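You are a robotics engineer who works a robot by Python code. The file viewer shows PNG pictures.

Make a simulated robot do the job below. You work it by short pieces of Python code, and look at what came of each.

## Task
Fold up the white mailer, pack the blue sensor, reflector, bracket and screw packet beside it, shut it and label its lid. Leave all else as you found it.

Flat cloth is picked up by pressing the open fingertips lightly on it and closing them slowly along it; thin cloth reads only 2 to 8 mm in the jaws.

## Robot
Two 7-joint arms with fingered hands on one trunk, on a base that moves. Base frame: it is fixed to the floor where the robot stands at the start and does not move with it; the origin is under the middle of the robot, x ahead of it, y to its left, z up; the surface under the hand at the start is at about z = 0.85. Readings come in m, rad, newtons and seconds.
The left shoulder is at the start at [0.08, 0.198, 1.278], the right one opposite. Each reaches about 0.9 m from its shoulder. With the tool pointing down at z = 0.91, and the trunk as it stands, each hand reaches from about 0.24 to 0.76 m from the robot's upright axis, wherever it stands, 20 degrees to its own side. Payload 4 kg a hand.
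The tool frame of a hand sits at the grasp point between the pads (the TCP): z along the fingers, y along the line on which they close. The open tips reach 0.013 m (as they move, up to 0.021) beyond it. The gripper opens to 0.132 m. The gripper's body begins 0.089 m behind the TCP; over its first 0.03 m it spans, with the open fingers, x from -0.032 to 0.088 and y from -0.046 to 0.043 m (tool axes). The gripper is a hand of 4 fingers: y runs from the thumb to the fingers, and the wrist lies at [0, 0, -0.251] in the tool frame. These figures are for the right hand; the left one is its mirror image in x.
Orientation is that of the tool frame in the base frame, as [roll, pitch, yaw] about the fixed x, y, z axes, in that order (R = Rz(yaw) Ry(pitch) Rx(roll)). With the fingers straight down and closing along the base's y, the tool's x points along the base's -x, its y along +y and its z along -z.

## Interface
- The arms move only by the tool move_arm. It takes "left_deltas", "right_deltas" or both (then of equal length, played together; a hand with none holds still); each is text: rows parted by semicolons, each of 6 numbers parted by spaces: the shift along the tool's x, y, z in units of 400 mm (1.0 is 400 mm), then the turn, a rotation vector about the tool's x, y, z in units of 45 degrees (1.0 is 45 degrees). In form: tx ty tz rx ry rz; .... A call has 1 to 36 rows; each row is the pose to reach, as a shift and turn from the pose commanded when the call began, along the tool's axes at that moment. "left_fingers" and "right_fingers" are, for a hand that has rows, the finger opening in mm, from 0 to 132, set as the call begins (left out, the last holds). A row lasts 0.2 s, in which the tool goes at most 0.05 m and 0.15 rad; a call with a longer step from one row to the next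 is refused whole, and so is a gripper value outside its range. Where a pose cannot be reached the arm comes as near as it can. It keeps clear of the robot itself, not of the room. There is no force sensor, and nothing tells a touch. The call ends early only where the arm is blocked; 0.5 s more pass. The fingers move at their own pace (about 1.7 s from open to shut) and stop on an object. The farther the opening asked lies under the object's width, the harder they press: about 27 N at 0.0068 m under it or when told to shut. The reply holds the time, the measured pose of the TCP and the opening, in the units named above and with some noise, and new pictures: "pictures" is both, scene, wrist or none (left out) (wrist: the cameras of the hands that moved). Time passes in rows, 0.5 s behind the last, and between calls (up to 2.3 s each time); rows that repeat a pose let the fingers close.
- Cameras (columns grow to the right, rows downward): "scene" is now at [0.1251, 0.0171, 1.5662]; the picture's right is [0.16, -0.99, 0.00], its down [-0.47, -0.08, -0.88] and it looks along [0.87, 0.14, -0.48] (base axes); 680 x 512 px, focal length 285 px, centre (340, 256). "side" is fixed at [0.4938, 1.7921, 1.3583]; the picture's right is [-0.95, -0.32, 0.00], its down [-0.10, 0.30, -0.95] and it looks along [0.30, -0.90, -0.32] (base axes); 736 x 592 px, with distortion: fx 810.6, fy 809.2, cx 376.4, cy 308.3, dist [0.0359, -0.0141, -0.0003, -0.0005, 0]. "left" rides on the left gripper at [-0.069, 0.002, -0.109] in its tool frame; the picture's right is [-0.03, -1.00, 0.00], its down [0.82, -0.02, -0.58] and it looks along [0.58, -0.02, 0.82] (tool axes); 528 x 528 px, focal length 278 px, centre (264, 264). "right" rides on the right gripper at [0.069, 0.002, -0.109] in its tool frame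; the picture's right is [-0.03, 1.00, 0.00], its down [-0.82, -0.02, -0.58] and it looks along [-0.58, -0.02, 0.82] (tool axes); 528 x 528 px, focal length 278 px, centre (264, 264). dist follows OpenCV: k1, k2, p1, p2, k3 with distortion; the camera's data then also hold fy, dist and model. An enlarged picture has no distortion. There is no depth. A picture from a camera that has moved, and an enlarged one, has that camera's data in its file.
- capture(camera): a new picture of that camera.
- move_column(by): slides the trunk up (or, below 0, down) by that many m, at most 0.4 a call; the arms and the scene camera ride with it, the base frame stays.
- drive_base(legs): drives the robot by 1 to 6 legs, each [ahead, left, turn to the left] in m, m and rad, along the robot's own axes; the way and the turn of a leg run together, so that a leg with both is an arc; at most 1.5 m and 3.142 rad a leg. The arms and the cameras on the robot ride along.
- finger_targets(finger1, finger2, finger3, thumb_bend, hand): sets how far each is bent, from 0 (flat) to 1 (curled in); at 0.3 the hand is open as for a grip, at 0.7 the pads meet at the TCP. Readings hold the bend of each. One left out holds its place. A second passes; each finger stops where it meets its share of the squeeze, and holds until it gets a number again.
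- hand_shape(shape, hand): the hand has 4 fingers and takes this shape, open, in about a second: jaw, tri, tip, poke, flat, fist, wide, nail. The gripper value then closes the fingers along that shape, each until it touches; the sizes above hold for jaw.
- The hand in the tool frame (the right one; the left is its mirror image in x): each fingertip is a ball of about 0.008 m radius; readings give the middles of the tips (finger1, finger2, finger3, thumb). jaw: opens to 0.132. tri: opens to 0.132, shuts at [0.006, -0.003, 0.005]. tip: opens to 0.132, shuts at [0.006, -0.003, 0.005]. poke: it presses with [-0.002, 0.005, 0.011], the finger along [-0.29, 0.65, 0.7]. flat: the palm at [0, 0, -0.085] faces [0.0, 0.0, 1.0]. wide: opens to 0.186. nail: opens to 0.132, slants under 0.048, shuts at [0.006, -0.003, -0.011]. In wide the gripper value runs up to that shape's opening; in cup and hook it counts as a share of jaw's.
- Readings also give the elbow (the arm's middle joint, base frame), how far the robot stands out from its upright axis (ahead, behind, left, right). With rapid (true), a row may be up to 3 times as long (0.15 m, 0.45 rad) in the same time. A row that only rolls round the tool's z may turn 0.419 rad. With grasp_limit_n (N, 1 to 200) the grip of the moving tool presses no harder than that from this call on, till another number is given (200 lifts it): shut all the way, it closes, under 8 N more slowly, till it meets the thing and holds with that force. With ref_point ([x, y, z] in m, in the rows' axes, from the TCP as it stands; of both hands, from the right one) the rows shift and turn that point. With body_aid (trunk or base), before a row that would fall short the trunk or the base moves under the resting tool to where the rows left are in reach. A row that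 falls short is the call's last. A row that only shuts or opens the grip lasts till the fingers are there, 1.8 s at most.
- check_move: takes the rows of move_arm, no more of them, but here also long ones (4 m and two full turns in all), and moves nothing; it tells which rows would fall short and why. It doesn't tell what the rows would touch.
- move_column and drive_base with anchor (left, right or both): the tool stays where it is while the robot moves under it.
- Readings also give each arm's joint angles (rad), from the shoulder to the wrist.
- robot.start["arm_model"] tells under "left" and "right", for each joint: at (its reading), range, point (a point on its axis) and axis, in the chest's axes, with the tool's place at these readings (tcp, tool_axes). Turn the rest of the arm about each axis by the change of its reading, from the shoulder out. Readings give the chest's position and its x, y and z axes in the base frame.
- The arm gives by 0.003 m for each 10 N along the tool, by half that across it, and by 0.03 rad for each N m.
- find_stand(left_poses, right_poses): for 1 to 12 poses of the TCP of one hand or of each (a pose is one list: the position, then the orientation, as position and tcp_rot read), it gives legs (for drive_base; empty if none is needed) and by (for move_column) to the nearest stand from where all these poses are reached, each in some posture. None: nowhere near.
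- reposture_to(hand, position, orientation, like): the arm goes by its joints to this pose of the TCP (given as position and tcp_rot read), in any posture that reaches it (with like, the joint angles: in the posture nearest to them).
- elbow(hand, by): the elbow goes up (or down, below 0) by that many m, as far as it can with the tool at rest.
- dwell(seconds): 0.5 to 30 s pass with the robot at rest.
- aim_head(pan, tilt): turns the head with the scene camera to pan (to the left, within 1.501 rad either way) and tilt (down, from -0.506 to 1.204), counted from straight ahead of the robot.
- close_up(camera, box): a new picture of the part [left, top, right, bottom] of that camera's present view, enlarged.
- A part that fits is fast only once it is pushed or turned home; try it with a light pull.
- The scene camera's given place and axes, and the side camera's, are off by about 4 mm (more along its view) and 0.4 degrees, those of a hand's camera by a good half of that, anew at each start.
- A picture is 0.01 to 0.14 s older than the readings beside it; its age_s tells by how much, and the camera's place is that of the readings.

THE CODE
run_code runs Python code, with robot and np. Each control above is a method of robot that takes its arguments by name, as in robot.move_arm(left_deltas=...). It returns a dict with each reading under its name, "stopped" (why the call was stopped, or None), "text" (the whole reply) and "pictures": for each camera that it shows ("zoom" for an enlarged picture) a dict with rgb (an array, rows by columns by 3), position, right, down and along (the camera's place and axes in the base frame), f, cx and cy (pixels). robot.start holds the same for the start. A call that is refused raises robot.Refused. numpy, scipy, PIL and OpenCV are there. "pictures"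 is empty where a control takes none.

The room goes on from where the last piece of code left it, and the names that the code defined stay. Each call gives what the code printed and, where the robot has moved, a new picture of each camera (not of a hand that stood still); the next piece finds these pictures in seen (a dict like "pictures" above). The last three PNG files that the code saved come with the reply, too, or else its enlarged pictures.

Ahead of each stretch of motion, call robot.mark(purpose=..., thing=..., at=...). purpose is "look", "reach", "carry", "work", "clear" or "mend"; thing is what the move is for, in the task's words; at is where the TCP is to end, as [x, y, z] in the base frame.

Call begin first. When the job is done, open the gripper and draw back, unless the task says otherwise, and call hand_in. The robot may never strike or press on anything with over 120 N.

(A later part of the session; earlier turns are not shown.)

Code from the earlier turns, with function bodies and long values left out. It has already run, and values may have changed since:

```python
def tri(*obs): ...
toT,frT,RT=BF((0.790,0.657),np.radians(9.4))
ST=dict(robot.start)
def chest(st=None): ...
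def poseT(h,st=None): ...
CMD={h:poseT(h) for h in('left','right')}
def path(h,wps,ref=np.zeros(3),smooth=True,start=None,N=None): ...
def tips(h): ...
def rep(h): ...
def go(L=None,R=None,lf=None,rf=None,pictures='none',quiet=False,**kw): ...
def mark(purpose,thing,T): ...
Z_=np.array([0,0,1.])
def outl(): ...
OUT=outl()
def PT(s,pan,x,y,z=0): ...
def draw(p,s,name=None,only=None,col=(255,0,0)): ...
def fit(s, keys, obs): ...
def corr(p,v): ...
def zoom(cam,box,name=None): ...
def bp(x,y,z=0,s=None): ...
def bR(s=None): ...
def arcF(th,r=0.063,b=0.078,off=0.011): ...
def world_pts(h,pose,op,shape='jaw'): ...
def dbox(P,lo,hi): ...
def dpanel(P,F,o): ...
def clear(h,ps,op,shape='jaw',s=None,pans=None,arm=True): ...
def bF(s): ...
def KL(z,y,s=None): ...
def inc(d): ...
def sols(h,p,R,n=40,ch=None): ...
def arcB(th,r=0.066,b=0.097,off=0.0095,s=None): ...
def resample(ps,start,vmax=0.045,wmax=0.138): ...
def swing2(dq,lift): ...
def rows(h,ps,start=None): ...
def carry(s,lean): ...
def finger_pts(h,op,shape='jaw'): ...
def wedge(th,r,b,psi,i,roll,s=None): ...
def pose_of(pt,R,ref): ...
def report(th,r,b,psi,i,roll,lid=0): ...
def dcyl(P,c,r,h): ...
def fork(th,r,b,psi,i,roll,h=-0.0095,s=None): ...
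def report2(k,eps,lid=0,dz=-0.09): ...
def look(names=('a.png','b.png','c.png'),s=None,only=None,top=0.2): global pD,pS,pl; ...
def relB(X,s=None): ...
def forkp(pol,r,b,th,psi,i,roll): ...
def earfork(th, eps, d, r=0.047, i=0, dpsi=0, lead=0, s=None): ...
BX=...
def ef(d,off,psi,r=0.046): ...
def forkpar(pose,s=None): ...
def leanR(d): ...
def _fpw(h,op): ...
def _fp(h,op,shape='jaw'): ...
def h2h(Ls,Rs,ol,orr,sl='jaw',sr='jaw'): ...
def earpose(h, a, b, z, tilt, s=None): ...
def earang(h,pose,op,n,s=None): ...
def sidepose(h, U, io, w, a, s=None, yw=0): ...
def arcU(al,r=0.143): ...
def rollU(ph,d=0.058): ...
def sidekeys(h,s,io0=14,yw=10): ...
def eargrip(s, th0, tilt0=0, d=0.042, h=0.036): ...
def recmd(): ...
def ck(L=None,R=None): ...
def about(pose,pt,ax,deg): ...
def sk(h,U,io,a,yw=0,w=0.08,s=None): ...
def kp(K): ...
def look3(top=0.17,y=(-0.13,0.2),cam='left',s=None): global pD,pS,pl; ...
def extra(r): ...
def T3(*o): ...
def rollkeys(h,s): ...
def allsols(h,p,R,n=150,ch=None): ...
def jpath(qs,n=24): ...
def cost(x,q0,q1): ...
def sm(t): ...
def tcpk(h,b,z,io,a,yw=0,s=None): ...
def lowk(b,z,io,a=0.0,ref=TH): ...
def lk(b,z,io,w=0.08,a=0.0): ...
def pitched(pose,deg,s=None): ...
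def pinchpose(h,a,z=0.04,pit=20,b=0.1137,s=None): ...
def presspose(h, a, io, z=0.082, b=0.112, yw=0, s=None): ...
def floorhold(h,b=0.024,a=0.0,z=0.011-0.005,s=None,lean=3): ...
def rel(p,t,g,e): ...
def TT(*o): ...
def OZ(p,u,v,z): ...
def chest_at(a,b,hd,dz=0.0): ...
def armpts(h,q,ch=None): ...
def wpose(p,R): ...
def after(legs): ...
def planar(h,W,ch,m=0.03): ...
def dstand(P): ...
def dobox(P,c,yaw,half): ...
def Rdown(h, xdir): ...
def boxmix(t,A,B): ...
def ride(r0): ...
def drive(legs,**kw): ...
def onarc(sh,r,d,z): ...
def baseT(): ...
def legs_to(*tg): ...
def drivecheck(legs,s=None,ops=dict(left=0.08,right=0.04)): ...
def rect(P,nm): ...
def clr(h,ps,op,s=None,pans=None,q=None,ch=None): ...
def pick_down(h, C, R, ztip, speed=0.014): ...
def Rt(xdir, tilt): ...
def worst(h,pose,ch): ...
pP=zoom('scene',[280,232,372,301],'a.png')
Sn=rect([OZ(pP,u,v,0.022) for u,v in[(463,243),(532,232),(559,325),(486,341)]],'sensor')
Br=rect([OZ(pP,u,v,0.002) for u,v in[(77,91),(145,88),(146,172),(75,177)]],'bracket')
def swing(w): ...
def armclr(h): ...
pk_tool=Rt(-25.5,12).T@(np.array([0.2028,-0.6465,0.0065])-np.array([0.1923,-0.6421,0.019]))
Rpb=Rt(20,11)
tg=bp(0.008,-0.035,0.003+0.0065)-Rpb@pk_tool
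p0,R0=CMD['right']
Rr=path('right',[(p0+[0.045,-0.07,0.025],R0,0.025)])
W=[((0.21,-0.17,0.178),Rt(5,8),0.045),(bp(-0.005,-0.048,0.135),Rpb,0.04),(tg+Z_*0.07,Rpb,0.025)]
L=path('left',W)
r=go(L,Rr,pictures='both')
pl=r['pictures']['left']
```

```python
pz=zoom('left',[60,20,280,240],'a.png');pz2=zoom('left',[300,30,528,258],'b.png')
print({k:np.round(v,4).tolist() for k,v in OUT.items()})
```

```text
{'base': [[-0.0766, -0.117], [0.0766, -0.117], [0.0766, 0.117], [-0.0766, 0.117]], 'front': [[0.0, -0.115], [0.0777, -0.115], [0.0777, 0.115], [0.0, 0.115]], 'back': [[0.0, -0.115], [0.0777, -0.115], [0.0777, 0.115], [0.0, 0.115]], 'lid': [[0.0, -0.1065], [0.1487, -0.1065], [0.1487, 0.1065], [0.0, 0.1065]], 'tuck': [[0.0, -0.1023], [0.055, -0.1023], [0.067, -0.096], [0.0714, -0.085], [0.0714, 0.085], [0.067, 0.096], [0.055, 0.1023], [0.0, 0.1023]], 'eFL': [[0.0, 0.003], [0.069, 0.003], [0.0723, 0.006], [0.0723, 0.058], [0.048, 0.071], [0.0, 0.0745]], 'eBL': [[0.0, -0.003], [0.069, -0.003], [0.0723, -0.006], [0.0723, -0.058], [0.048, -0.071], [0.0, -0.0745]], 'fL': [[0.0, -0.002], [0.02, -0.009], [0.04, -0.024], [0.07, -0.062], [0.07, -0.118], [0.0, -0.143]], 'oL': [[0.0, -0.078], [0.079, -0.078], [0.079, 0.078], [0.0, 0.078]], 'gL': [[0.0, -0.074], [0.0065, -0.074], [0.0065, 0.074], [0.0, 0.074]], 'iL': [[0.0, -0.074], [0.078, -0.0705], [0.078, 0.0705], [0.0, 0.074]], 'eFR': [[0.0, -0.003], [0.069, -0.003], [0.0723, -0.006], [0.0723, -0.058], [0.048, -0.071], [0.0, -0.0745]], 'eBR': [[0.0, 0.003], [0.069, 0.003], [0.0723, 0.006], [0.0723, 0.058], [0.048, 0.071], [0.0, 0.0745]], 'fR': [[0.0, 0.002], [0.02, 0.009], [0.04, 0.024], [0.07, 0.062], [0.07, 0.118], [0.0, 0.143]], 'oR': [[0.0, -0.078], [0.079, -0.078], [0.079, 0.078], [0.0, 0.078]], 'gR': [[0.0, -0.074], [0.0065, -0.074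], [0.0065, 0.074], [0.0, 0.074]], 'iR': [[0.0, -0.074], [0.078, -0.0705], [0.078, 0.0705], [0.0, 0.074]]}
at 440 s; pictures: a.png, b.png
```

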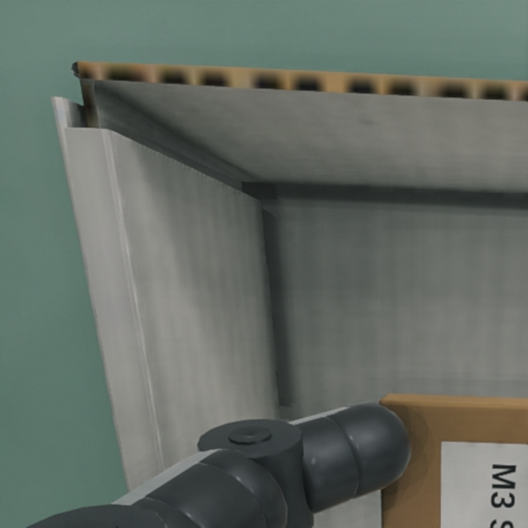

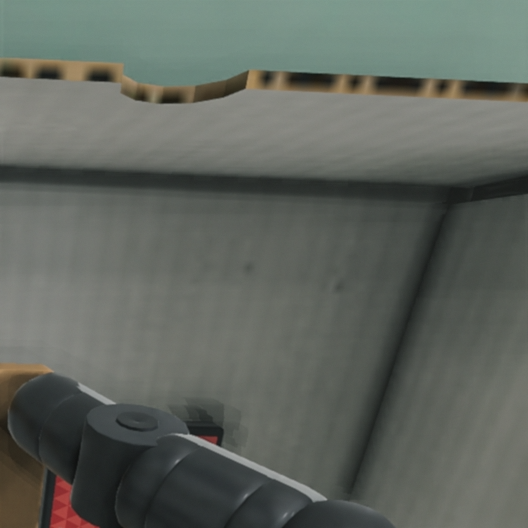

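```python
for nm,p_,u,v,z in[('bridge inner front',pz,104,129,0.082),('bridge outer front',pz,66,128,0.082),('outer corner',pz,54,97,0.0815),('bridge inner 2',pz,160,460,0.082),('front corner',pz,77,63,0.079),('floor inner R',pz,262,200,0.003),('floor R2',pz,278,405,0.003),('notch1',pz2,122,64,0.079),('notch2',pz2,248,70,0.079),('floor inner L',pz2,445,205,0.003),('floor L2',pz2,350,495,0.003),('refl corner',pz2,222,427,0.011),('refl edge',pz2,44,500,0.011)]:
    print(nm,relB(OZ(p_,u,v,z)).round(4))
```

```text
bridge inner front [-0.0757 -0.1033  0.082 ]
bridge outer front [-0.0756 -0.1096  0.082 ]
outer corner [-0.0799 -0.1108  0.0815]
bridge inner 2 [-0.0202 -0.1038  0.082 ]
front corner [-0.0851 -0.1073  0.079 ]
floor inner R [-0.0732 -0.1018  0.003 ]
floor R2 [-0.0181 -0.103   0.003 ]
notch1 [-0.0845 -0.0044  0.079 ]
notch2 [-0.0843  0.0176  0.079 ]
floor inner L [-0.0706  0.1149  0.003 ]
floor L2 [0.0193 0.1148 0.003 ]
refl corner [-0.0054  0.0607  0.011 ]
refl edge [0.0211 0.0064 0.011 ]
at 440 s; pictures: none, as the robot has not moved
```

```python
c_=bp(-0.001,0.0062);BX=dict(BX,a=float(c_[0]),b=float(c_[1]),oR=89,oL=88)
p,Ra=poseT('left');err=p-CMD['left'][0]
tg=bp(0.008,-0.0368,0.003+0.0065+0.0012)-Rpb@pk_tool-err
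L=path('left',[(tg+Z_*0.045,Rpb,0.02),(tg+Z_*0.012,Rpb,0.022),(tg,Rpb,0.007)])
Q=clr('left',[(a+err,b) for a,b in L],0.046)
mark('carry','screw packet',tg)
r=go(L,pictures='both');print(relB(tips('left')).round(4))
```

```text
left 5 rows, ik err 0.0002 q2 min -0.27 end [ 1.28 -0.2   0.96  0.8   0.67 -2.15 -1.24] {'table': '7@4', 'base': '4@4', 'back': '36@4', 'lid': '20@4', 'tuck': '16@4', 'eFR': '9@4', 'eBR': '8@4', 'oR': '11@4', 'gR': '6@2', 'iR': '5@2'}
TEXT ["left joints allow a turn about the tool's z of: [1.745, -4.363]"]
left at [0.1276 0.0078 0.0219] err mm [-2.0508 -1.4014 -0.1993] rot err [-0.0031  0.001   0.0004] open 0.0398 
 q [1.293, -0.209, 0.974, 0.792, 0.672, -2.154, -1.251] elbow [-0.046  -0.1866  0.3105] 
 tips tool [[-0.0181, 0.0252, 0.0038], [0.0183, 0.03, 0.0053], [0.0176, -0.0304, 0.0049], [-0.0182, -0.0232, 0.0039]] 
 tips T [[118.8, -22.2, 21.7], [153.8, -14.6, 13.2], [132.5, 41.9, 13.6], [102.2, 23.2, 21.5]]
[[-0.0214 -0.0623  0.0217]
 [ 0.014  -0.0671  0.0132]
 [ 0.0134 -0.0067  0.0136]
 [-0.0215 -0.0139  0.0215]]
at 441 s; pictures: scene, left, side
```

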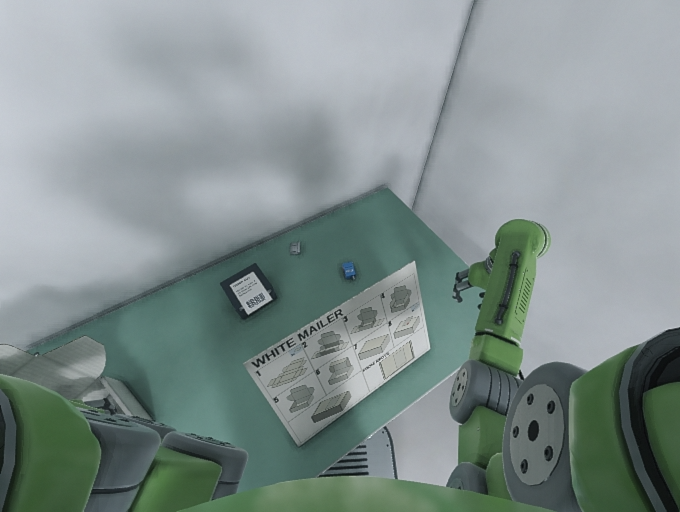

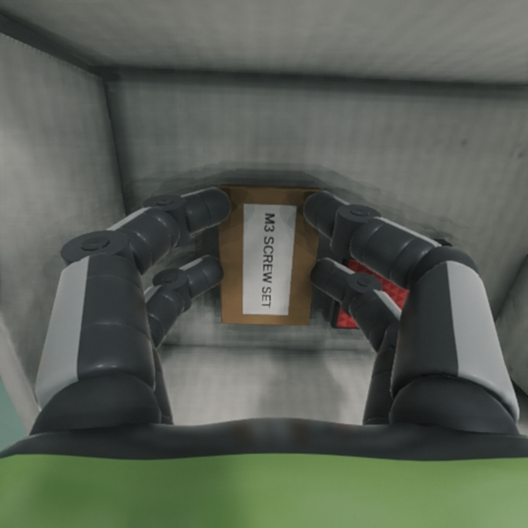

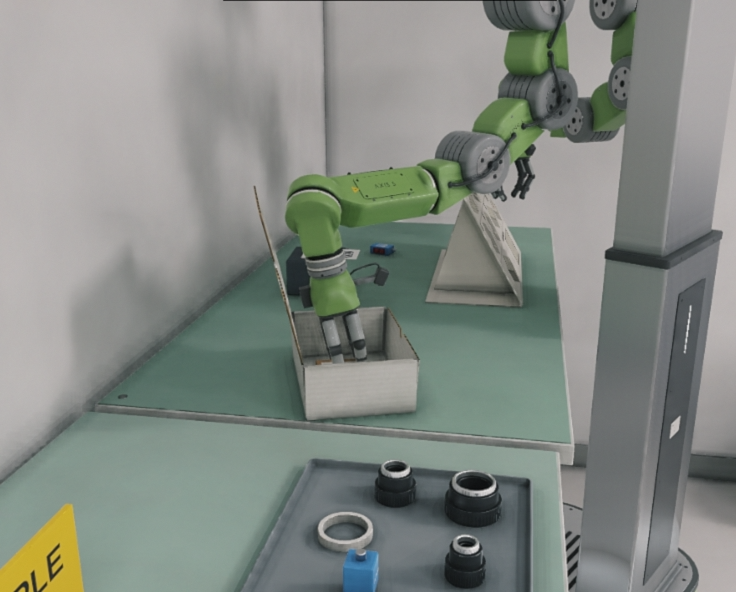

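```python
c,R_=CMD['left']
mark('clear','screw packet',c+Z_*0.1)
Rs=Rt(-21.5,0);Cs=np.array([0.1875,-0.7345])
hov=np.r_[Cs+[0.003,0.002],0.052]
L0=[(c,R_)]*2+path('left',[(c+Z_*0.02,R_,0.012),(c+Z_*0.085,R_,0.035)])
L=path('left',[(bp(-0.01,-0.055,0.14),Rt(18,10),0.04),((0.21,-0.17,0.18),Rt(5,8),0.045),((0.275,-0.40,0.226),Rt(-13,6),0.045),((0.245,-0.62,0.19),Rt(-20,4),0.045),(hov+[0.008,0,0.05],Rs,0.04),(hov,Rs,0.025)],start=L0[-1])
print([worst('left',L[i],chest()) for i in range(8,len(L),2)])
Q=clr('left',L0+L,0.054);ck(L0+L)
r=go(L0[:2],lf=54,quiet=True);print(ST['left_opening'],ST['left_fingertips'])
```

```text
['12..82(0.438)', '3..95(0.463)', '3..114(0.491)', '15..105(0.528)', '16..102(0.566)', '33..105(0.601)', '35..76(0.619)']
left 28 rows, ik err 0.0002 q2 min -0.57 end [-0.46  0.7   0.31  0.4   0.52 -1.7  -0.45] {'table': '6@0', 'base': '3@0', 'back': '34@0', 'lid': '17@0', 'tuck': '13@0', 'eFR': '9@0', 'eBR': '7@0', 'oR': '11@0', 'gR': '6@2', 'iR': '4@2'}
28 rows: every row is in reach
TEXT ["left joints allow a turn about the tool's z of: [1.745, -4.363]"]
0.0543 [[-0.0182, 0.0355, 0.0048], [0.0183, 0.0351, 0.0052], [0.0181, -0.0359, 0.0051], [-0.0186, -0.0344, 0.0057]]
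at 443 s; pictures: scene, left, side
```

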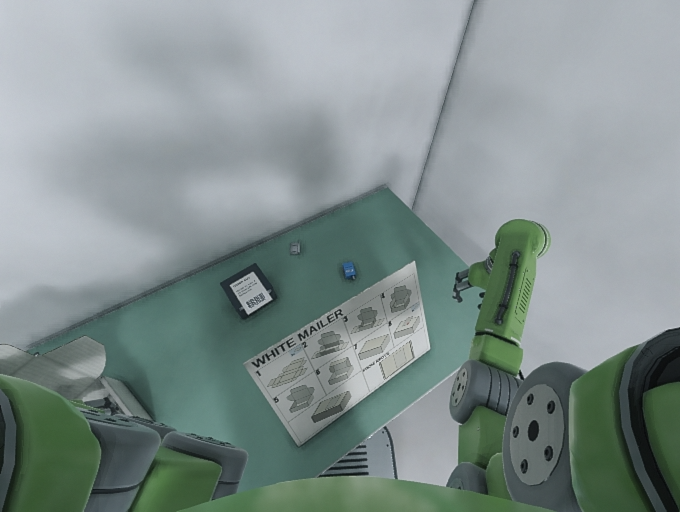

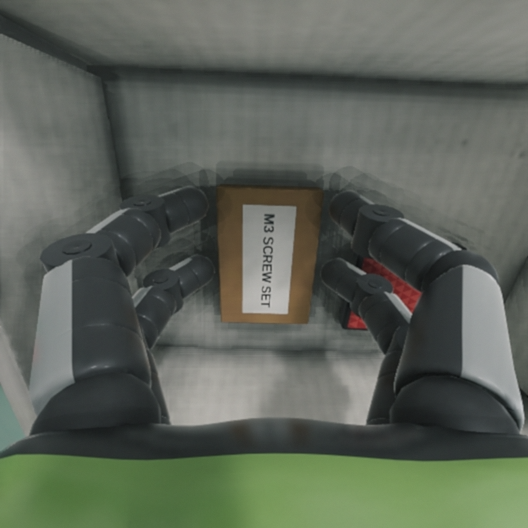

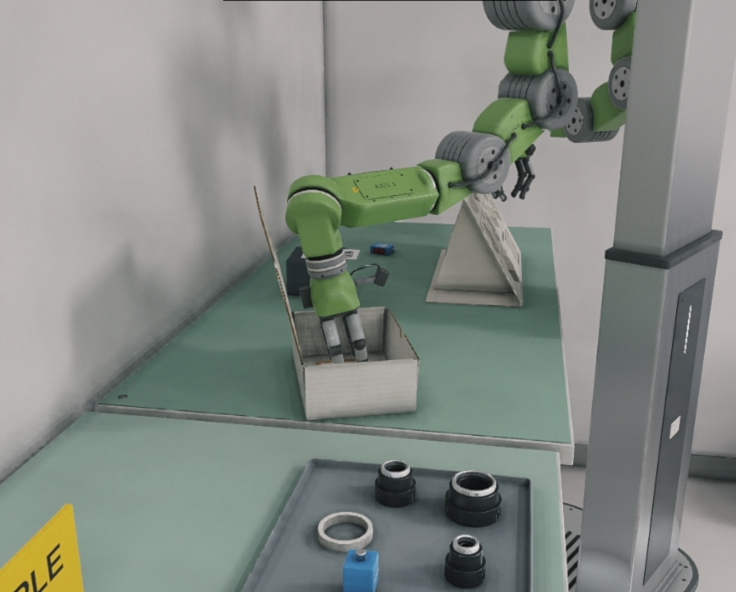

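```python
mark('reach','blue sensor',hov-[0,0,0.035])
r=go(L0[2:]+L,pictures='both');armclr('left')
```

```text
TEXT ["left joints allow a turn about the tool's z of: [2.618, -3.491]"]
left at [ 0.1895 -0.7323  0.0527] err mm [-0.9569  0.2096  0.7   ] rot err [-0.0031 -0.0009  0.0052] open 0.0542 
 q [-0.463, 0.635, 0.454, 0.325, 0.513, -1.686, -0.449] elbow [ 0.0251 -0.4839  0.391 ] 
 tips tool [[-0.0182, 0.0355, 0.0048], [0.0183, 0.0351, 0.0052], [0.0183, -0.0352, 0.0041], [-0.0186, -0.0344, 0.0057]] 
 tips T [[159.7, -758.8, 48.0], [193.9, -771.6, 47.6], [219.3, -706.1, 48.5], [184.6, -693.5, 46.9]]
arm-stand mm 49.0 trunk [-0.834, 0.006]
at 449 s; pictures: scene, left, side
```

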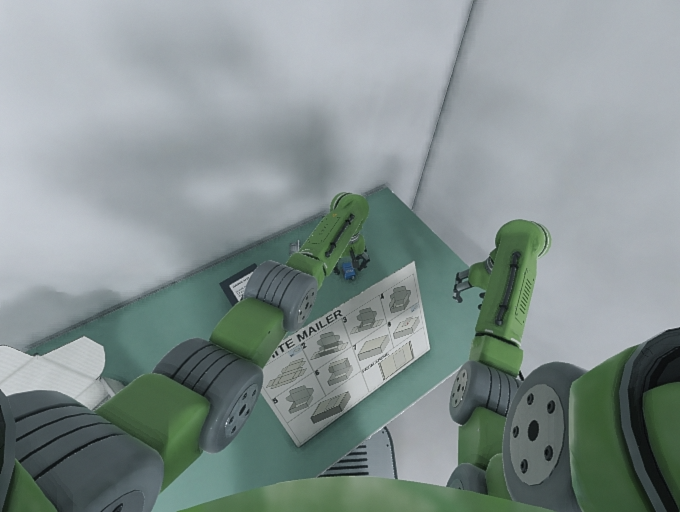

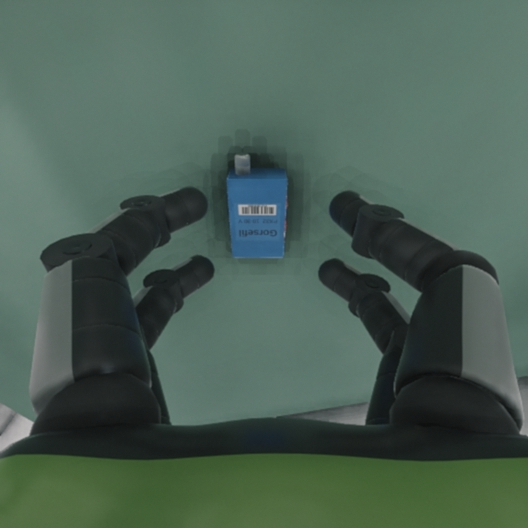

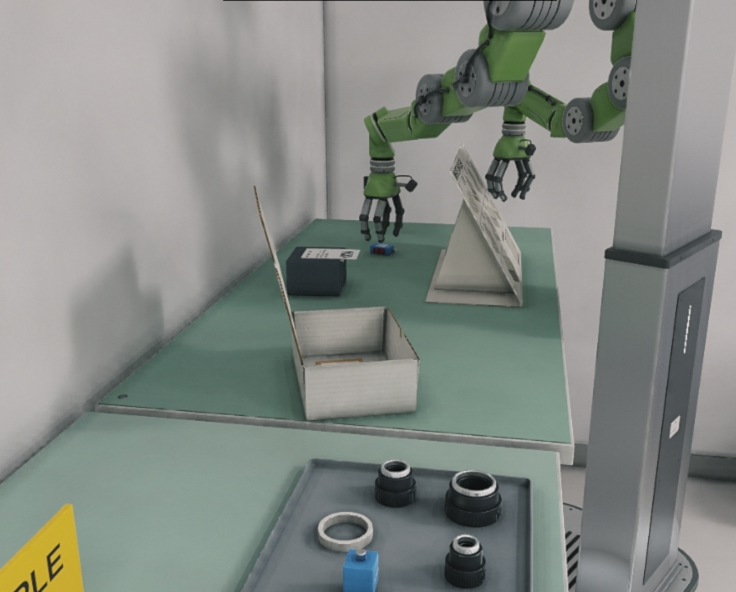

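```python
pl=r['pictures']['left']
S2=rect([OZ(pl,u,v,0.021) for u,v in[(228,178),(287,178),(283.5,257.5),(231.5,257.5)]],'sensor')
Cs=S2.mean(0)[:2]*0.75+0.25*Sn.mean(0)[:2]
Rs=Rt(-22.5,0)
L=pick_down('left',Cs,Rs,0.0125)
print(worst('left',L[-1],chest()));Q=clr('left',L,0.054);ck(L)
```

```text
sensor centre [ 0.1888 -0.7367  0.021 ] sides [0.03   0.0487 0.0317 0.0488] dirs [  70.3  -19.5 -109.6  158.4]
37..76(0.642)
left 3 rows, ik err 0.0002 q2 min 0.77 end [-0.46  0.87  0.11  0.27  0.43 -1.48 -0.55] {'table': '4@2'}
3 rows: every row is in reach
at 449 s; pictures: scene, side
```

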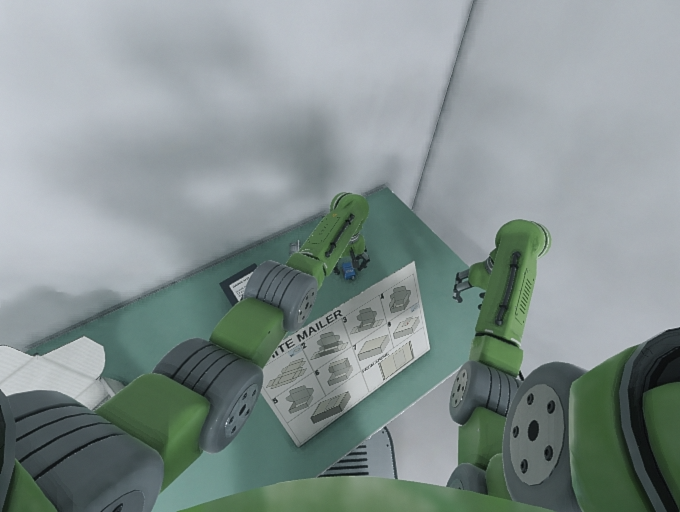

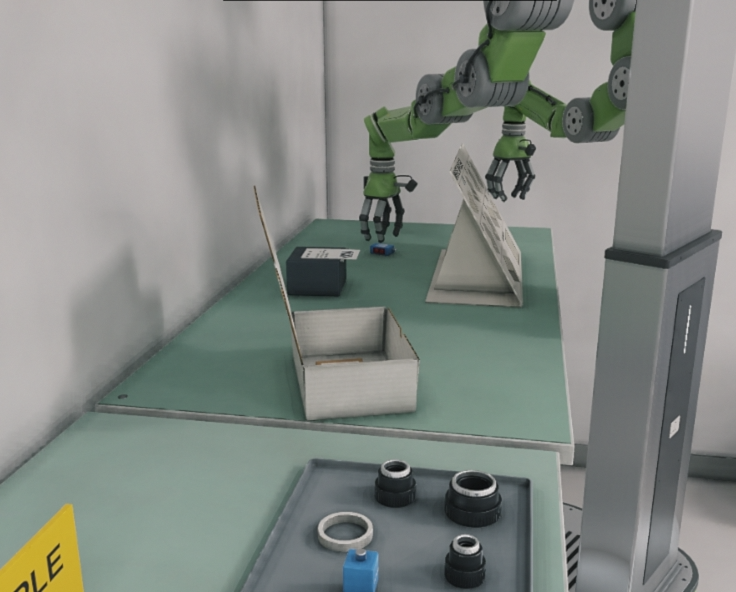

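```python
Rs=Rt(-20.5,0)
L=pick_down('left',Cs,Rs,0.0125)
mark('reach','blue sensor',L[-1][0])
r=go(L);armclr('left')
t=tips('left')
if not r['stopped'] and abs(t[:,2].mean()-0.0125)<0.003:
    r=go([CMD['left']]*2,lf=0,grasp_limit_n=15,pictures='wrist')
```

```text
TEXT ["left joints allow a turn about the tool's z of: [2.443, -3.491]"]
left at [ 0.1878 -0.7364  0.0197] err mm [-1.2341 -0.4383  2.9   ] rot err [-0.0018 -0.0004 -0.0053] open 0.0542 
 q [-0.469, 0.796, 0.208, 0.281, 0.447, -1.522, -0.499] elbow [ 0.0328 -0.4988  0.3935] 
 tips tool [[-0.0182, 0.0355, 0.0048], [0.0183, 0.0351, 0.0052], [0.0183, -0.0352, 0.0041], [-0.0186, -0.0344, 0.0057]] 
 tips T [[158.1, -763.1, 14.9], [192.4, -775.7, 14.6], [217.4, -710.0, 15.6], [182.6, -697.6, 13.9]]
arm-stand mm 46.0 trunk [-0.834, 0.006]
TEXT ["left joints allow a turn about the tool's z of: [2.443, -3.491]"]
left at [ 0.1882 -0.7361  0.0195] err mm [-0.7905 -0.2077  2.7   ] rot err [-0.0037  0.0003 -0.0033] open 0.0252 
 q [-0.468, 0.794, 0.209, 0.281, 0.447, -1.522, -0.501] elbow [ 0.0328 -0.4988  0.3935] 
 tips tool [[-0.0179, 0.0234, 0.0051], [0.0174, 0.0208, 0.0042], [0.0181, -0.0208, 0.0053], [-0.0182, -0.0195, 0.0052]] 
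 tips T [[163.2, -751.7, 14.5], [197.1, -761.7, 15.4], [212.5, -723.1, 14.1], [178.1, -711.5, 14.2]]
at 452 s; pictures: scene, left, side
```

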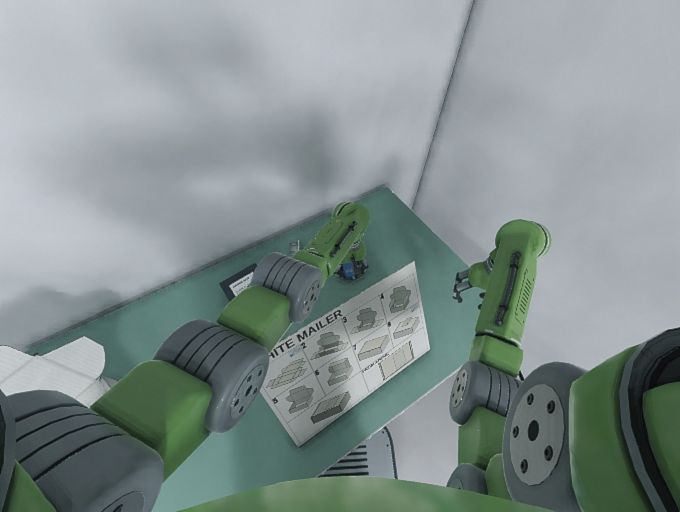

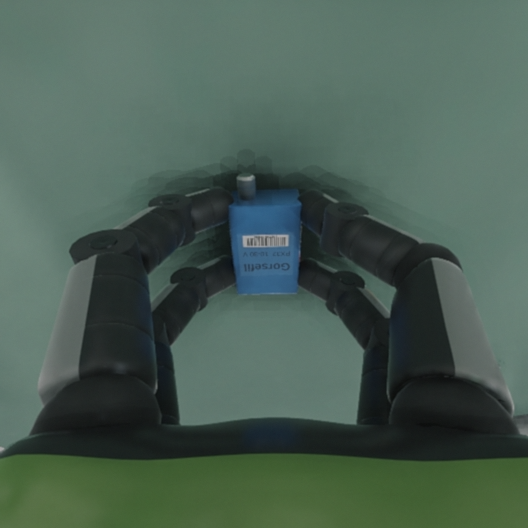

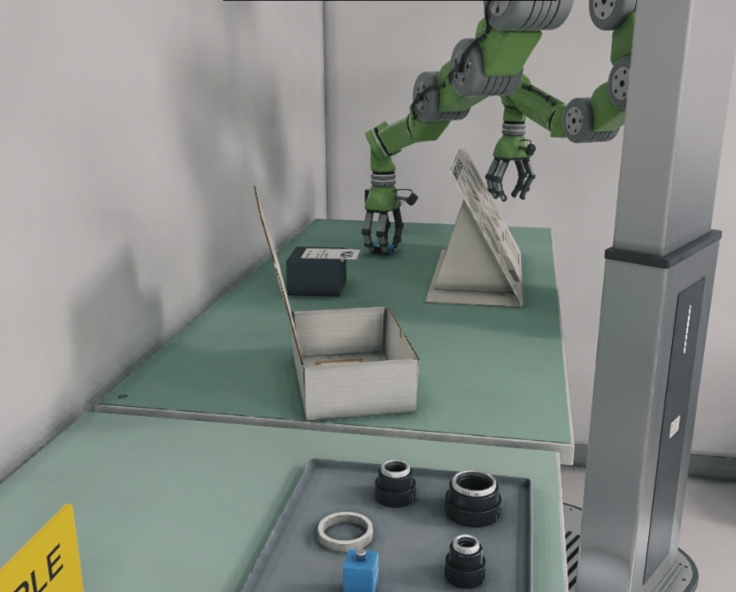

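```python
c,R_=CMD['left'];Rsb=Rt(20,0)
tgs=bp(0.010,-0.0365,0.0355)
W=[(c+Z_*0.015,R_,0.008),(c+[0.008,0.004,0.08],R_,0.03),((0.245,-0.62,0.19),Rt(-20,4),0.045),((0.275,-0.40,0.226),Rt(-13,6),0.045),((0.21,-0.17,0.18),Rt(5,7),0.045),(bp(0.0,-0.05,0.138),Rt(20,3),0.04),(tgs+Z_*0.04+[0.002,0.002,0],Rsb,0.03)]
L=path('left',W);Q=clr('left',L,0.028);ok=ck(L)
mark('carry','blue sensor',tgs)
if ok:r=go(L,pictures='both');armclr('left')
```

```text
left 26 rows, ik err 0.0002 q2 min -0.54 end [ 1.33 -0.29  0.94  1.13  0.8  -2.23 -1.24] {'table': '12@0', 'back': '38@25', 'lid': '37@25', 'eFR': '40@25', 'eBR': '35@25', 'oR': '34@25', 'gR': '30@25', 'iR': '29@25'}
26 rows: every row is in reach
TEXT ["left joints allow a turn about the tool's z of: [1.92, -4.363]"]
left at [0.1392 0.0166 0.0761] err mm [-2.3258  1.8652  0.6   ] rot err [-0.0073  0.0037 -0.0011] open 0.0252 
 q [1.339, -0.365, 1.073, 1.033, 0.764, -2.175, -1.279] elbow [-0.0701 -0.2116  0.3126] 
 tips tool [[-0.0179, 0.0234, 0.0051], [0.0174, 0.0208, 0.0042], [0.0181, -0.0208, 0.0053], [-0.0182, -0.0195, 0.0052]] 
 tips T [[130.3, -11.5, 71.2], [162.6, 2.9, 71.9], [149.1, 42.3, 70.6], [115.4, 28.7, 70.9]]
arm-stand mm 100.0 trunk [-0.834, 0.006]
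at 458 s; pictures: scene, left, side
```

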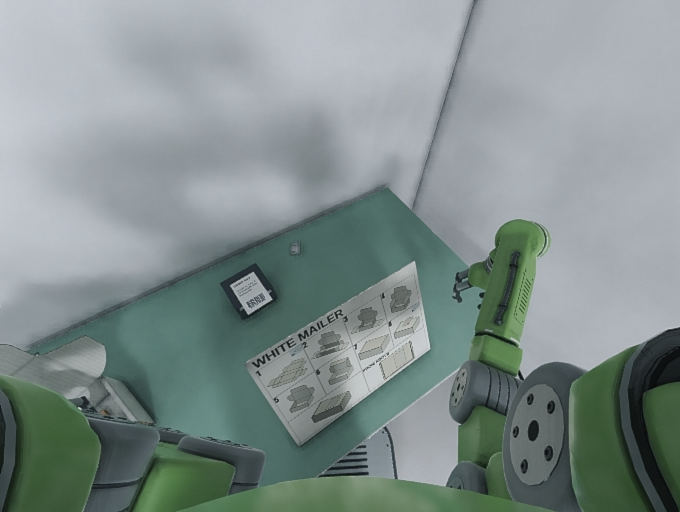

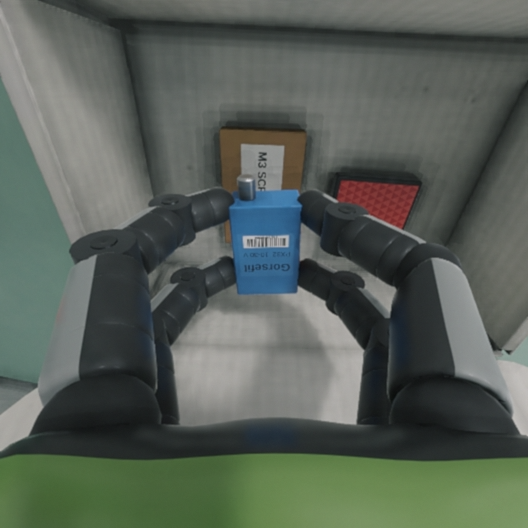

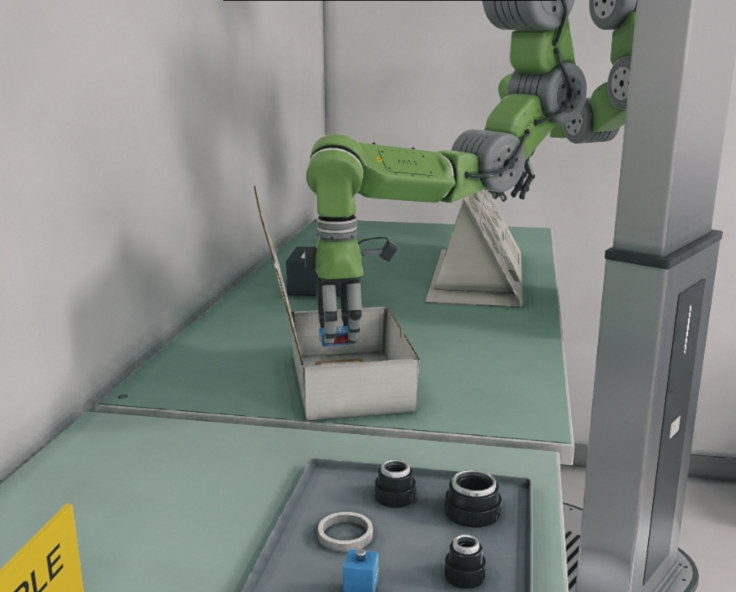

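```python
pl=r['pictures']['left']
for nm,u,v,z in[('pk1',221,128,0.015),('pk2',306,131,0.015),('pk3',225,240,0.015),('rf1',335,173,0.011),('rf2',423,178,0.011)]:print(nm,relB(OZ(pl,u,v,z)).round(4))
p,Ra=poseT('left');err=p-CMD['left'][0]
tgs=bp(0.009,-0.0365,0.0348)-err*[1,0.3,1]
L=path('left',[(tgs+Z_*0.012,Rsb,0.02),(tgs,Rsb,0.006)])
mark('carry','blue sensor',tgs)
r=go(L);print(relB(poseT('left')[0]))
```

```text
pk1 [-0.0301 -0.0573  0.015 ]
pk2 [-0.0299 -0.0101  0.015 ]
pk3 [ 0.0415 -0.059   0.015 ]
rf1 [-0.006   0.0111  0.011 ]
rf2 [-0.0044  0.0666  0.011 ]
TEXT ["left joints allow a turn about the tool's z of: [1.745, -4.538]"]
left at [0.1387 0.0136 0.0327] err mm [-2.2019  1.807  -1.5   ] rot err [-0.0047  0.0025 -0.0011] open 0.0252 
 q [1.333, -0.328, 0.958, 1.019, 0.681, -2.026, -1.36] elbow [-0.0747 -0.2096  0.2966] 
 tips tool [[-0.0179, 0.0234, 0.0051], [0.0174, 0.0208, 0.0042], [0.0181, -0.0208, 0.0053], [-0.0182, -0.0195, 0.0052]] 
 tips T [[129.8, -14.5, 27.8], [162.1, -0.0, 28.5], [148.6, 39.3, 27.3], [114.9, 25.7, 27.5]]
[ 0.0095 -0.0354  0.0327]
at 459 s; pictures: scene, left, side
```

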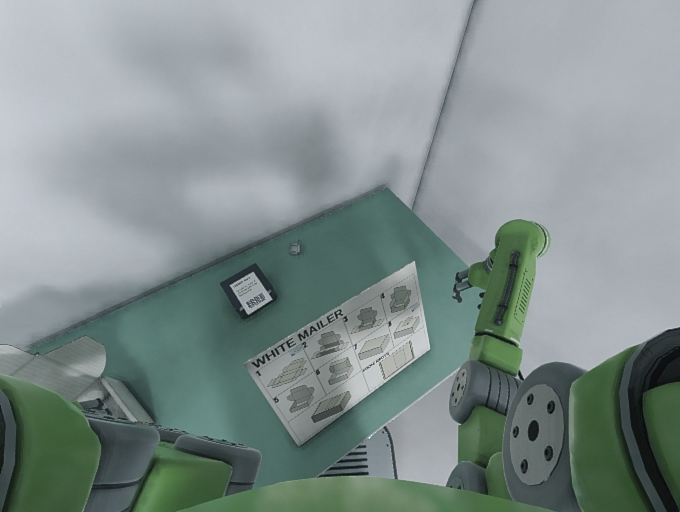

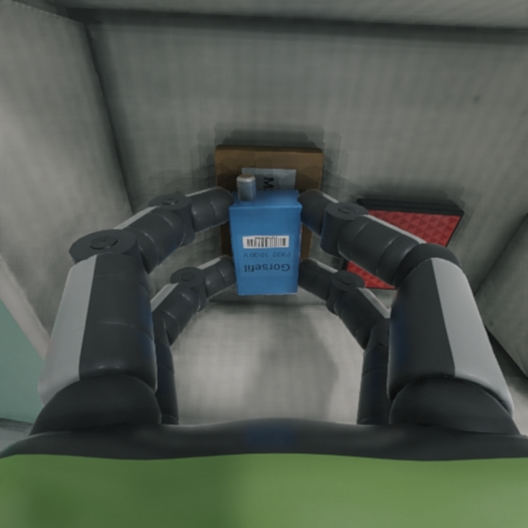

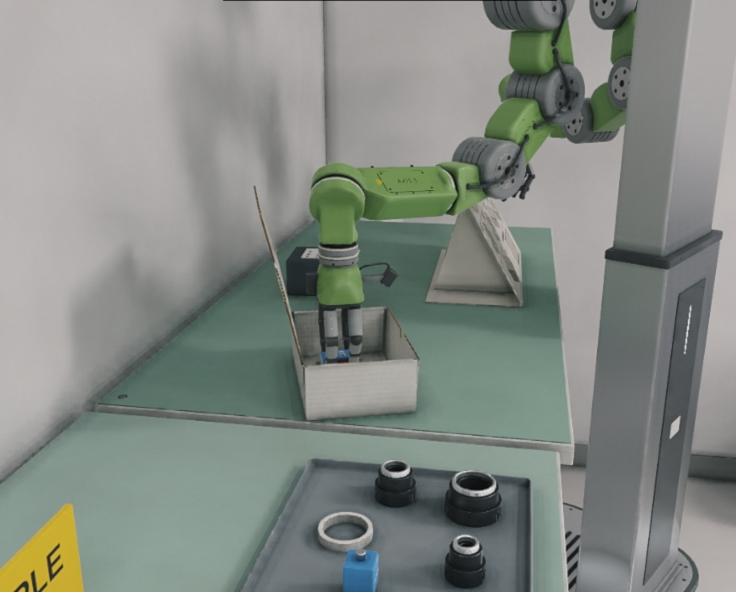

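```python
print(Br.round(4));Cf=(Br[1]+Br[2])[:2]/2+np.array([0.002,-0.001])+0.001*np.array([0.47,0.88]);print(Cf)
for tl in(-14,-16,-18,-20,-22):
    R_=Rt(-28,tl);p_=np.r_[Cf,0.012]-R_@[-0.016,0,0.005];print(tl,p_.round(3),worst('left',(p_,R_),chest()))
Rk=Rt(-28,-18);hov=np.r_[Cf,0.052]-Rk@[-0.016,0,0.005]
c,R_=CMD['left']
L0=[(c,R_)]+path('left',[(c+Z_*0.015,R_,0.012),(c+Z_*0.075,R_,0.035)])
L=path('left',[(bp(0.0,-0.06,0.142),Rt(17,3),0.04),((0.215,-0.17,0.18),Rt(3,4),0.045),((0.32,-0.40,0.20),Rt(-15,-4),0.045),((0.372,-0.59,0.14),Rt(-25,-14),0.045),(hov+[0.002,0,0.03],Rk,0.035),(hov,Rk,0.025)],start=L0[-1])
print([worst('left',L[i],chest()) for i in range(6,len(L),2)])
Q=clr('left',L0+L,0.042);ck(L0+L)
```

```text
[[ 0.3981 -0.6243  0.002 ]
 [ 0.382  -0.6527  0.002 ]
 [ 0.3386 -0.63    0.002 ]
 [ 0.3541 -0.6006  0.002 ]]
[ 0.3628 -0.6414]
-14 [ 0.375 -0.648  0.021] --(0.651)
-16 [ 0.375 -0.648  0.021] 84..135(0.644)
-18 [ 0.375 -0.648  0.022] 55..146(0.637)
-20 [ 0.375 -0.648  0.022] 38..89(0.631)
-22 [ 0.374 -0.648  0.023] 26..77(0.625)
['27..84(0.406)', '5..78(0.433)', '-2..90(0.469)', '3..105(0.510)', '15..98(0.557)', '42..101(0.596)', '33..100(0.619)']
left 23 rows, ik err 0.0002 q2 min -0.61 end [-0.16  0.62  0.36  0.47  0.32 -1.36 -0.98] {'table': '21@0', 'base': '18@0', 'back': '38@0', 'lid': '30@0', 'eFR': '14@0', 'eBR': '9@0', 'fR': '40@0', 'oR': '12@0', 'gR': '7@0', 'iR': '5@0'}
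23 rows: every row is in reach
at 459 s; pictures: scene, side
```

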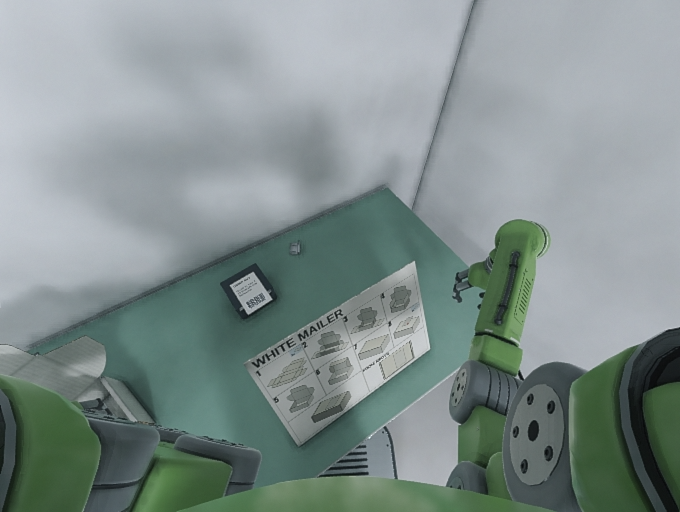

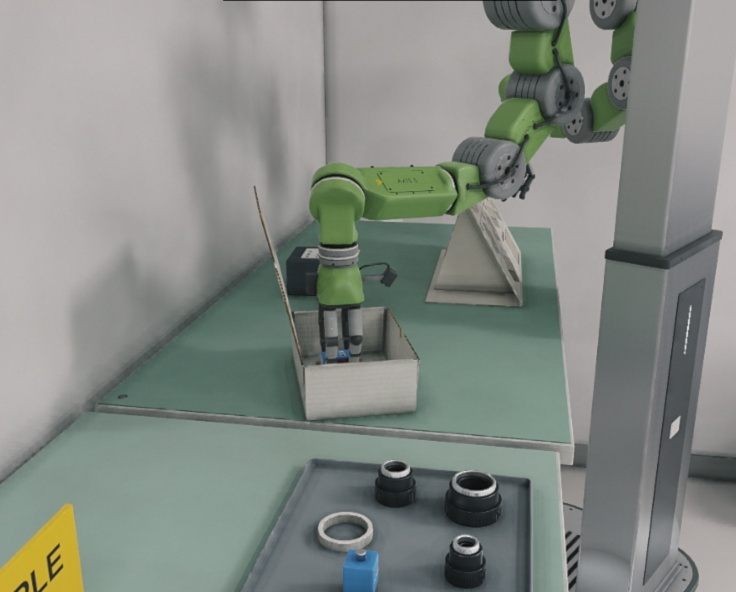

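```python
Rk=Rt(-28,-17);hov=np.r_[Cf,0.05]-Rk@[-0.016,0,0.005]
c,R_=CMD['left']
L0=[(c,R_)]*2+path('left',[(c+Z_*0.015+[0,0.001,0],R_,0.012),(c+Z_*0.075+[0,0.001,0],R_,0.035)])
L=path('left',[(bp(0.0,-0.06,0.142),Rt(17,3),0.04),((0.215,-0.17,0.185),Rt(3,5),0.045),((0.325,-0.40,0.21),Rt(-15,-2),0.045),((0.372,-0.59,0.14),Rt(-25,-13),0.045),(hov+[0.002,0,0.03],Rk,0.035),(hov,Rk,0.025)],start=L0[-1])
mark('clear','blue sensor',c+Z_*0.075)
r=go(L0[:2],lf=42,quiet=True);print(ST['left_opening'])
if ST['left_opening']>0.036:
    mark('reach','bracket',hov-[0,0,0.038])
    r=go(L0[2:]+L,pictures='both');armclr('left')
```

```text
TEXT ["left joints allow a turn about the tool's z of: [1.745, -4.538]"]
0.0412
TEXT ["left joints allow a turn about the tool's z of: [1.92, -4.014]"]
left at [ 0.3704 -0.6481  0.0601] err mm [-4.5823 -0.1594  0.6405] rot err [-0.0054 -0.0009  0.0003] open 0.0412 
 q [-0.162, 0.579, 0.396, 0.499, 0.34, -1.393, -0.965] elbow [ 0.0723 -0.4189  0.3675] 
 tips tool [[-0.0181, 0.0292, 0.0057], [0.0173, 0.0304, 0.0061], [0.0177, -0.0289, 0.0051], [-0.0184, -0.0294, 0.0051]] 
 tips T [[342.9, -666.6, 49.4], [372.3, -683.6, 59.5], [400.2, -631.2, 60.3], [370.0, -614.6, 49.7]]
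arm-stand mm 52.0 trunk [-0.834, 0.006]
at 466 s; pictures: scene, left, side
```

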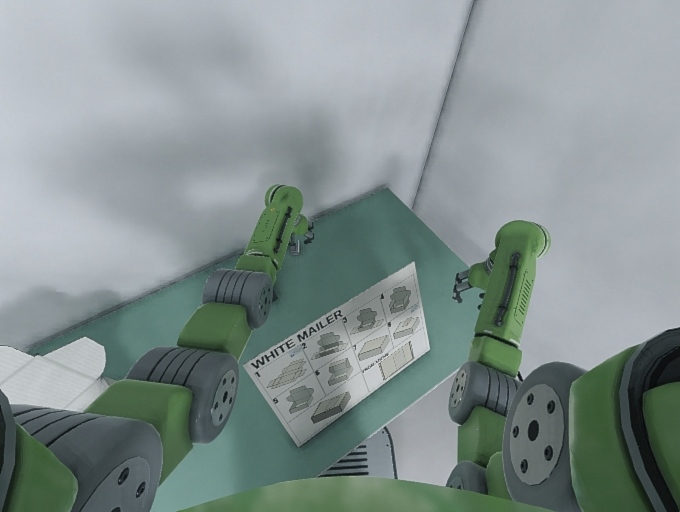

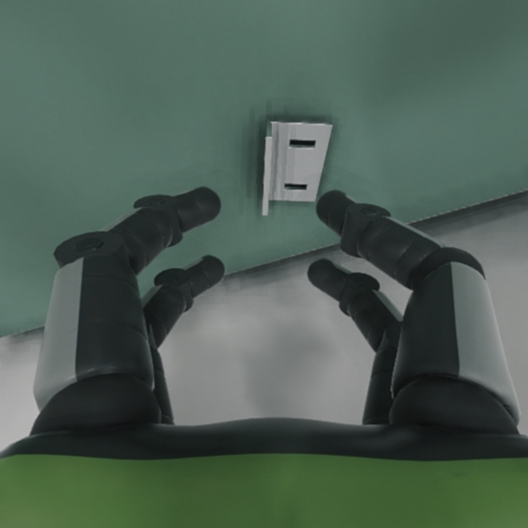

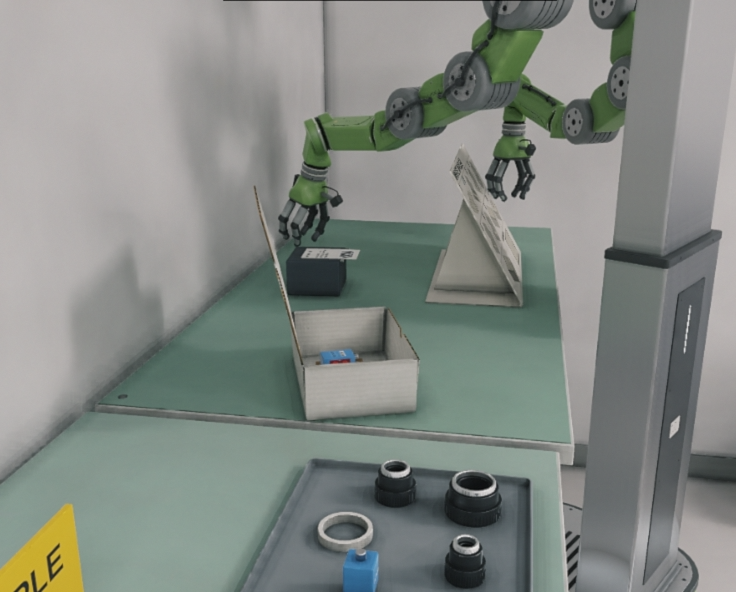

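```python
pz=zoom('left',[235,105,355,225],'a.png')
pl=r['pictures']['left']
B2=rect([OZ(pl,u,v,0.002) for u,v in[(271,121.5),(332.5,125),(314.5,201.5),(269,200)]],'bracket')
for a,b in[((268.5,137),(141,154)),((265,214.5),(141,69))]:
    X,e=tri((pl,*a),(pP,*b));print(toT(X).round(4),e)
for z in(0.018,0.022,0.026):print(z,OZ(pl,268.5,137,z),OZ(pl,265,214.5,z))
```

```text
bracket centre [ 0.3733 -0.6291  0.002 ] sides [0.0313 0.0494 0.0296 0.05  ] dirs [  60.6  -28.9 -118.3  153.2]
[ 0.3523 -0.6353 -0.0025] [0.0015, 0.0015]
[ 0.3689 -0.6474  0.037 ] [0.0009, 0.0009]
0.018 [ 0.3428 -0.6321  0.018 ] [ 0.3854 -0.655   0.018 ]
0.022 [ 0.3409 -0.6311  0.022 ] [ 0.3821 -0.6533  0.022 ]
0.026 [ 0.339  -0.6302  0.026 ] [ 0.3789 -0.6517  0.026 ]
at 466 s; pictures: a.png
```

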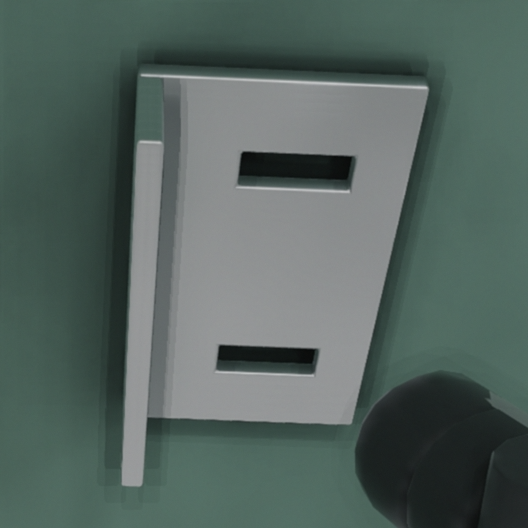

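```python
Cf=np.array([0.364,-0.643]);Rk=Rt(-28,-17)
p,Ra=poseT('left');err=p-CMD['left'][0]
tg=np.r_[Cf,0.0125]-Rk@[-0.016,0,0.0052]-err*[0.7,1,0]-[0,0,0.002]
L=path('left',[(tg+Z_*0.012,Rk,0.02),(tg,Rk,0.007)]);print(worst('left',L[-1],chest()))
mark('reach','bracket',tg)
r=go(L,lf=22);armclr('left')
```

```text
75..138(0.643)
TEXT ["left joints allow a turn about the tool's z of: [1.92, -4.014]"]
left at [ 0.3764 -0.6482  0.0218] err mm [-2.9853  1.1323  1.6493] rot err [-0.0059 -0.0017  0.0023] open 0.0209 
 q [-0.157, 0.768, 0.159, 0.375, 0.264, -1.18, -1.033] elbow [ 0.0893 -0.4328  0.3787] 
 tips tool [[-0.0183, 0.0185, 0.0049], [0.0182, 0.0176, 0.0045], [0.018, -0.018, 0.0052], [-0.0182, -0.016, 0.003]] 
 tips T [[353.6, -657.1, 11.8], [384.7, -672.5, 23.0], [401.4, -641.0, 22.1], [369.3, -626.4, 13.5]]
arm-stand mm 72.0 trunk [-0.834, 0.006]
at 467 s; pictures: scene, left, side
```

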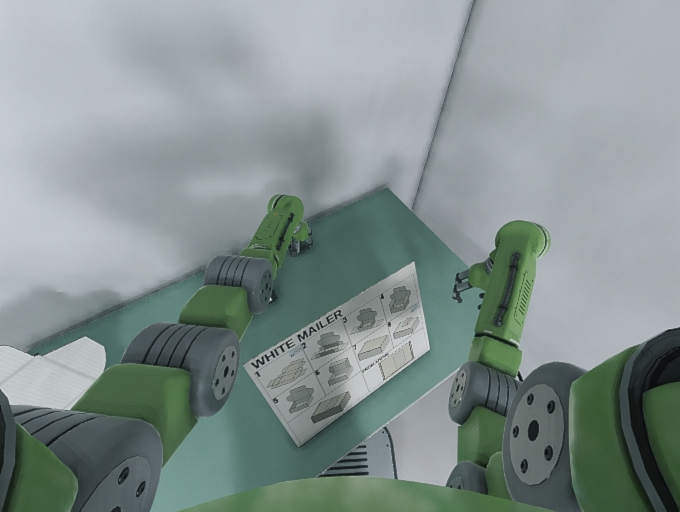

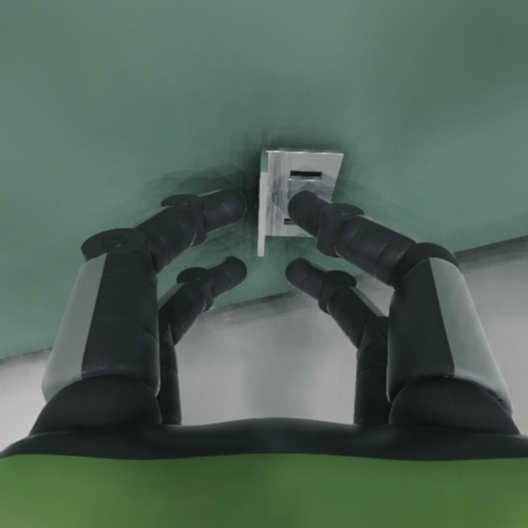

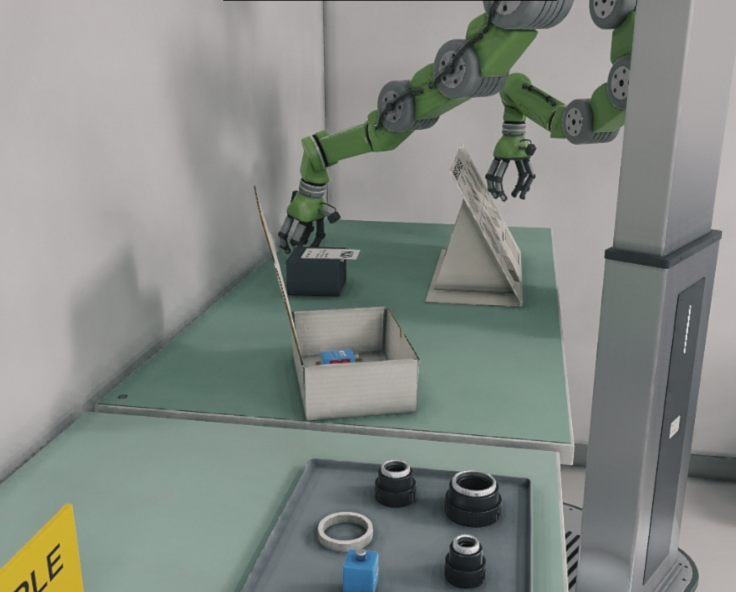

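```python
c,R_=CMD['left']
r=go([(c+[0,-0.001,0.001],R_)]*4,lf=0,grasp_limit_n=15,pictures='wrist')
```

```text
TEXT ["left joints allow a turn about the tool's z of: [1.92, -4.014]"]
left at [ 0.376  -0.6493  0.023 ] err mm [-3.3786  0.9811  1.8493] rot err [-0.0037 -0.0017  0.0009] open 0.0001 
 q [-0.159, 0.771, 0.157, 0.374, 0.262, -1.182, -1.03] elbow [ 0.0893 -0.4328  0.3787] 
 tips tool [[-0.0179, 0.0091, 0.0053], [0.0178, 0.0063, 0.0059], [0.0175, -0.0055, 0.0055], [-0.0177, -0.0068, 0.0051]] 
 tips T [[358.0, -650.1, 12.7], [389.6, -663.7, 22.6], [394.8, -653.1, 22.9], [365.6, -636.1, 12.9]]
at 469 s; pictures: scene, left, side
```

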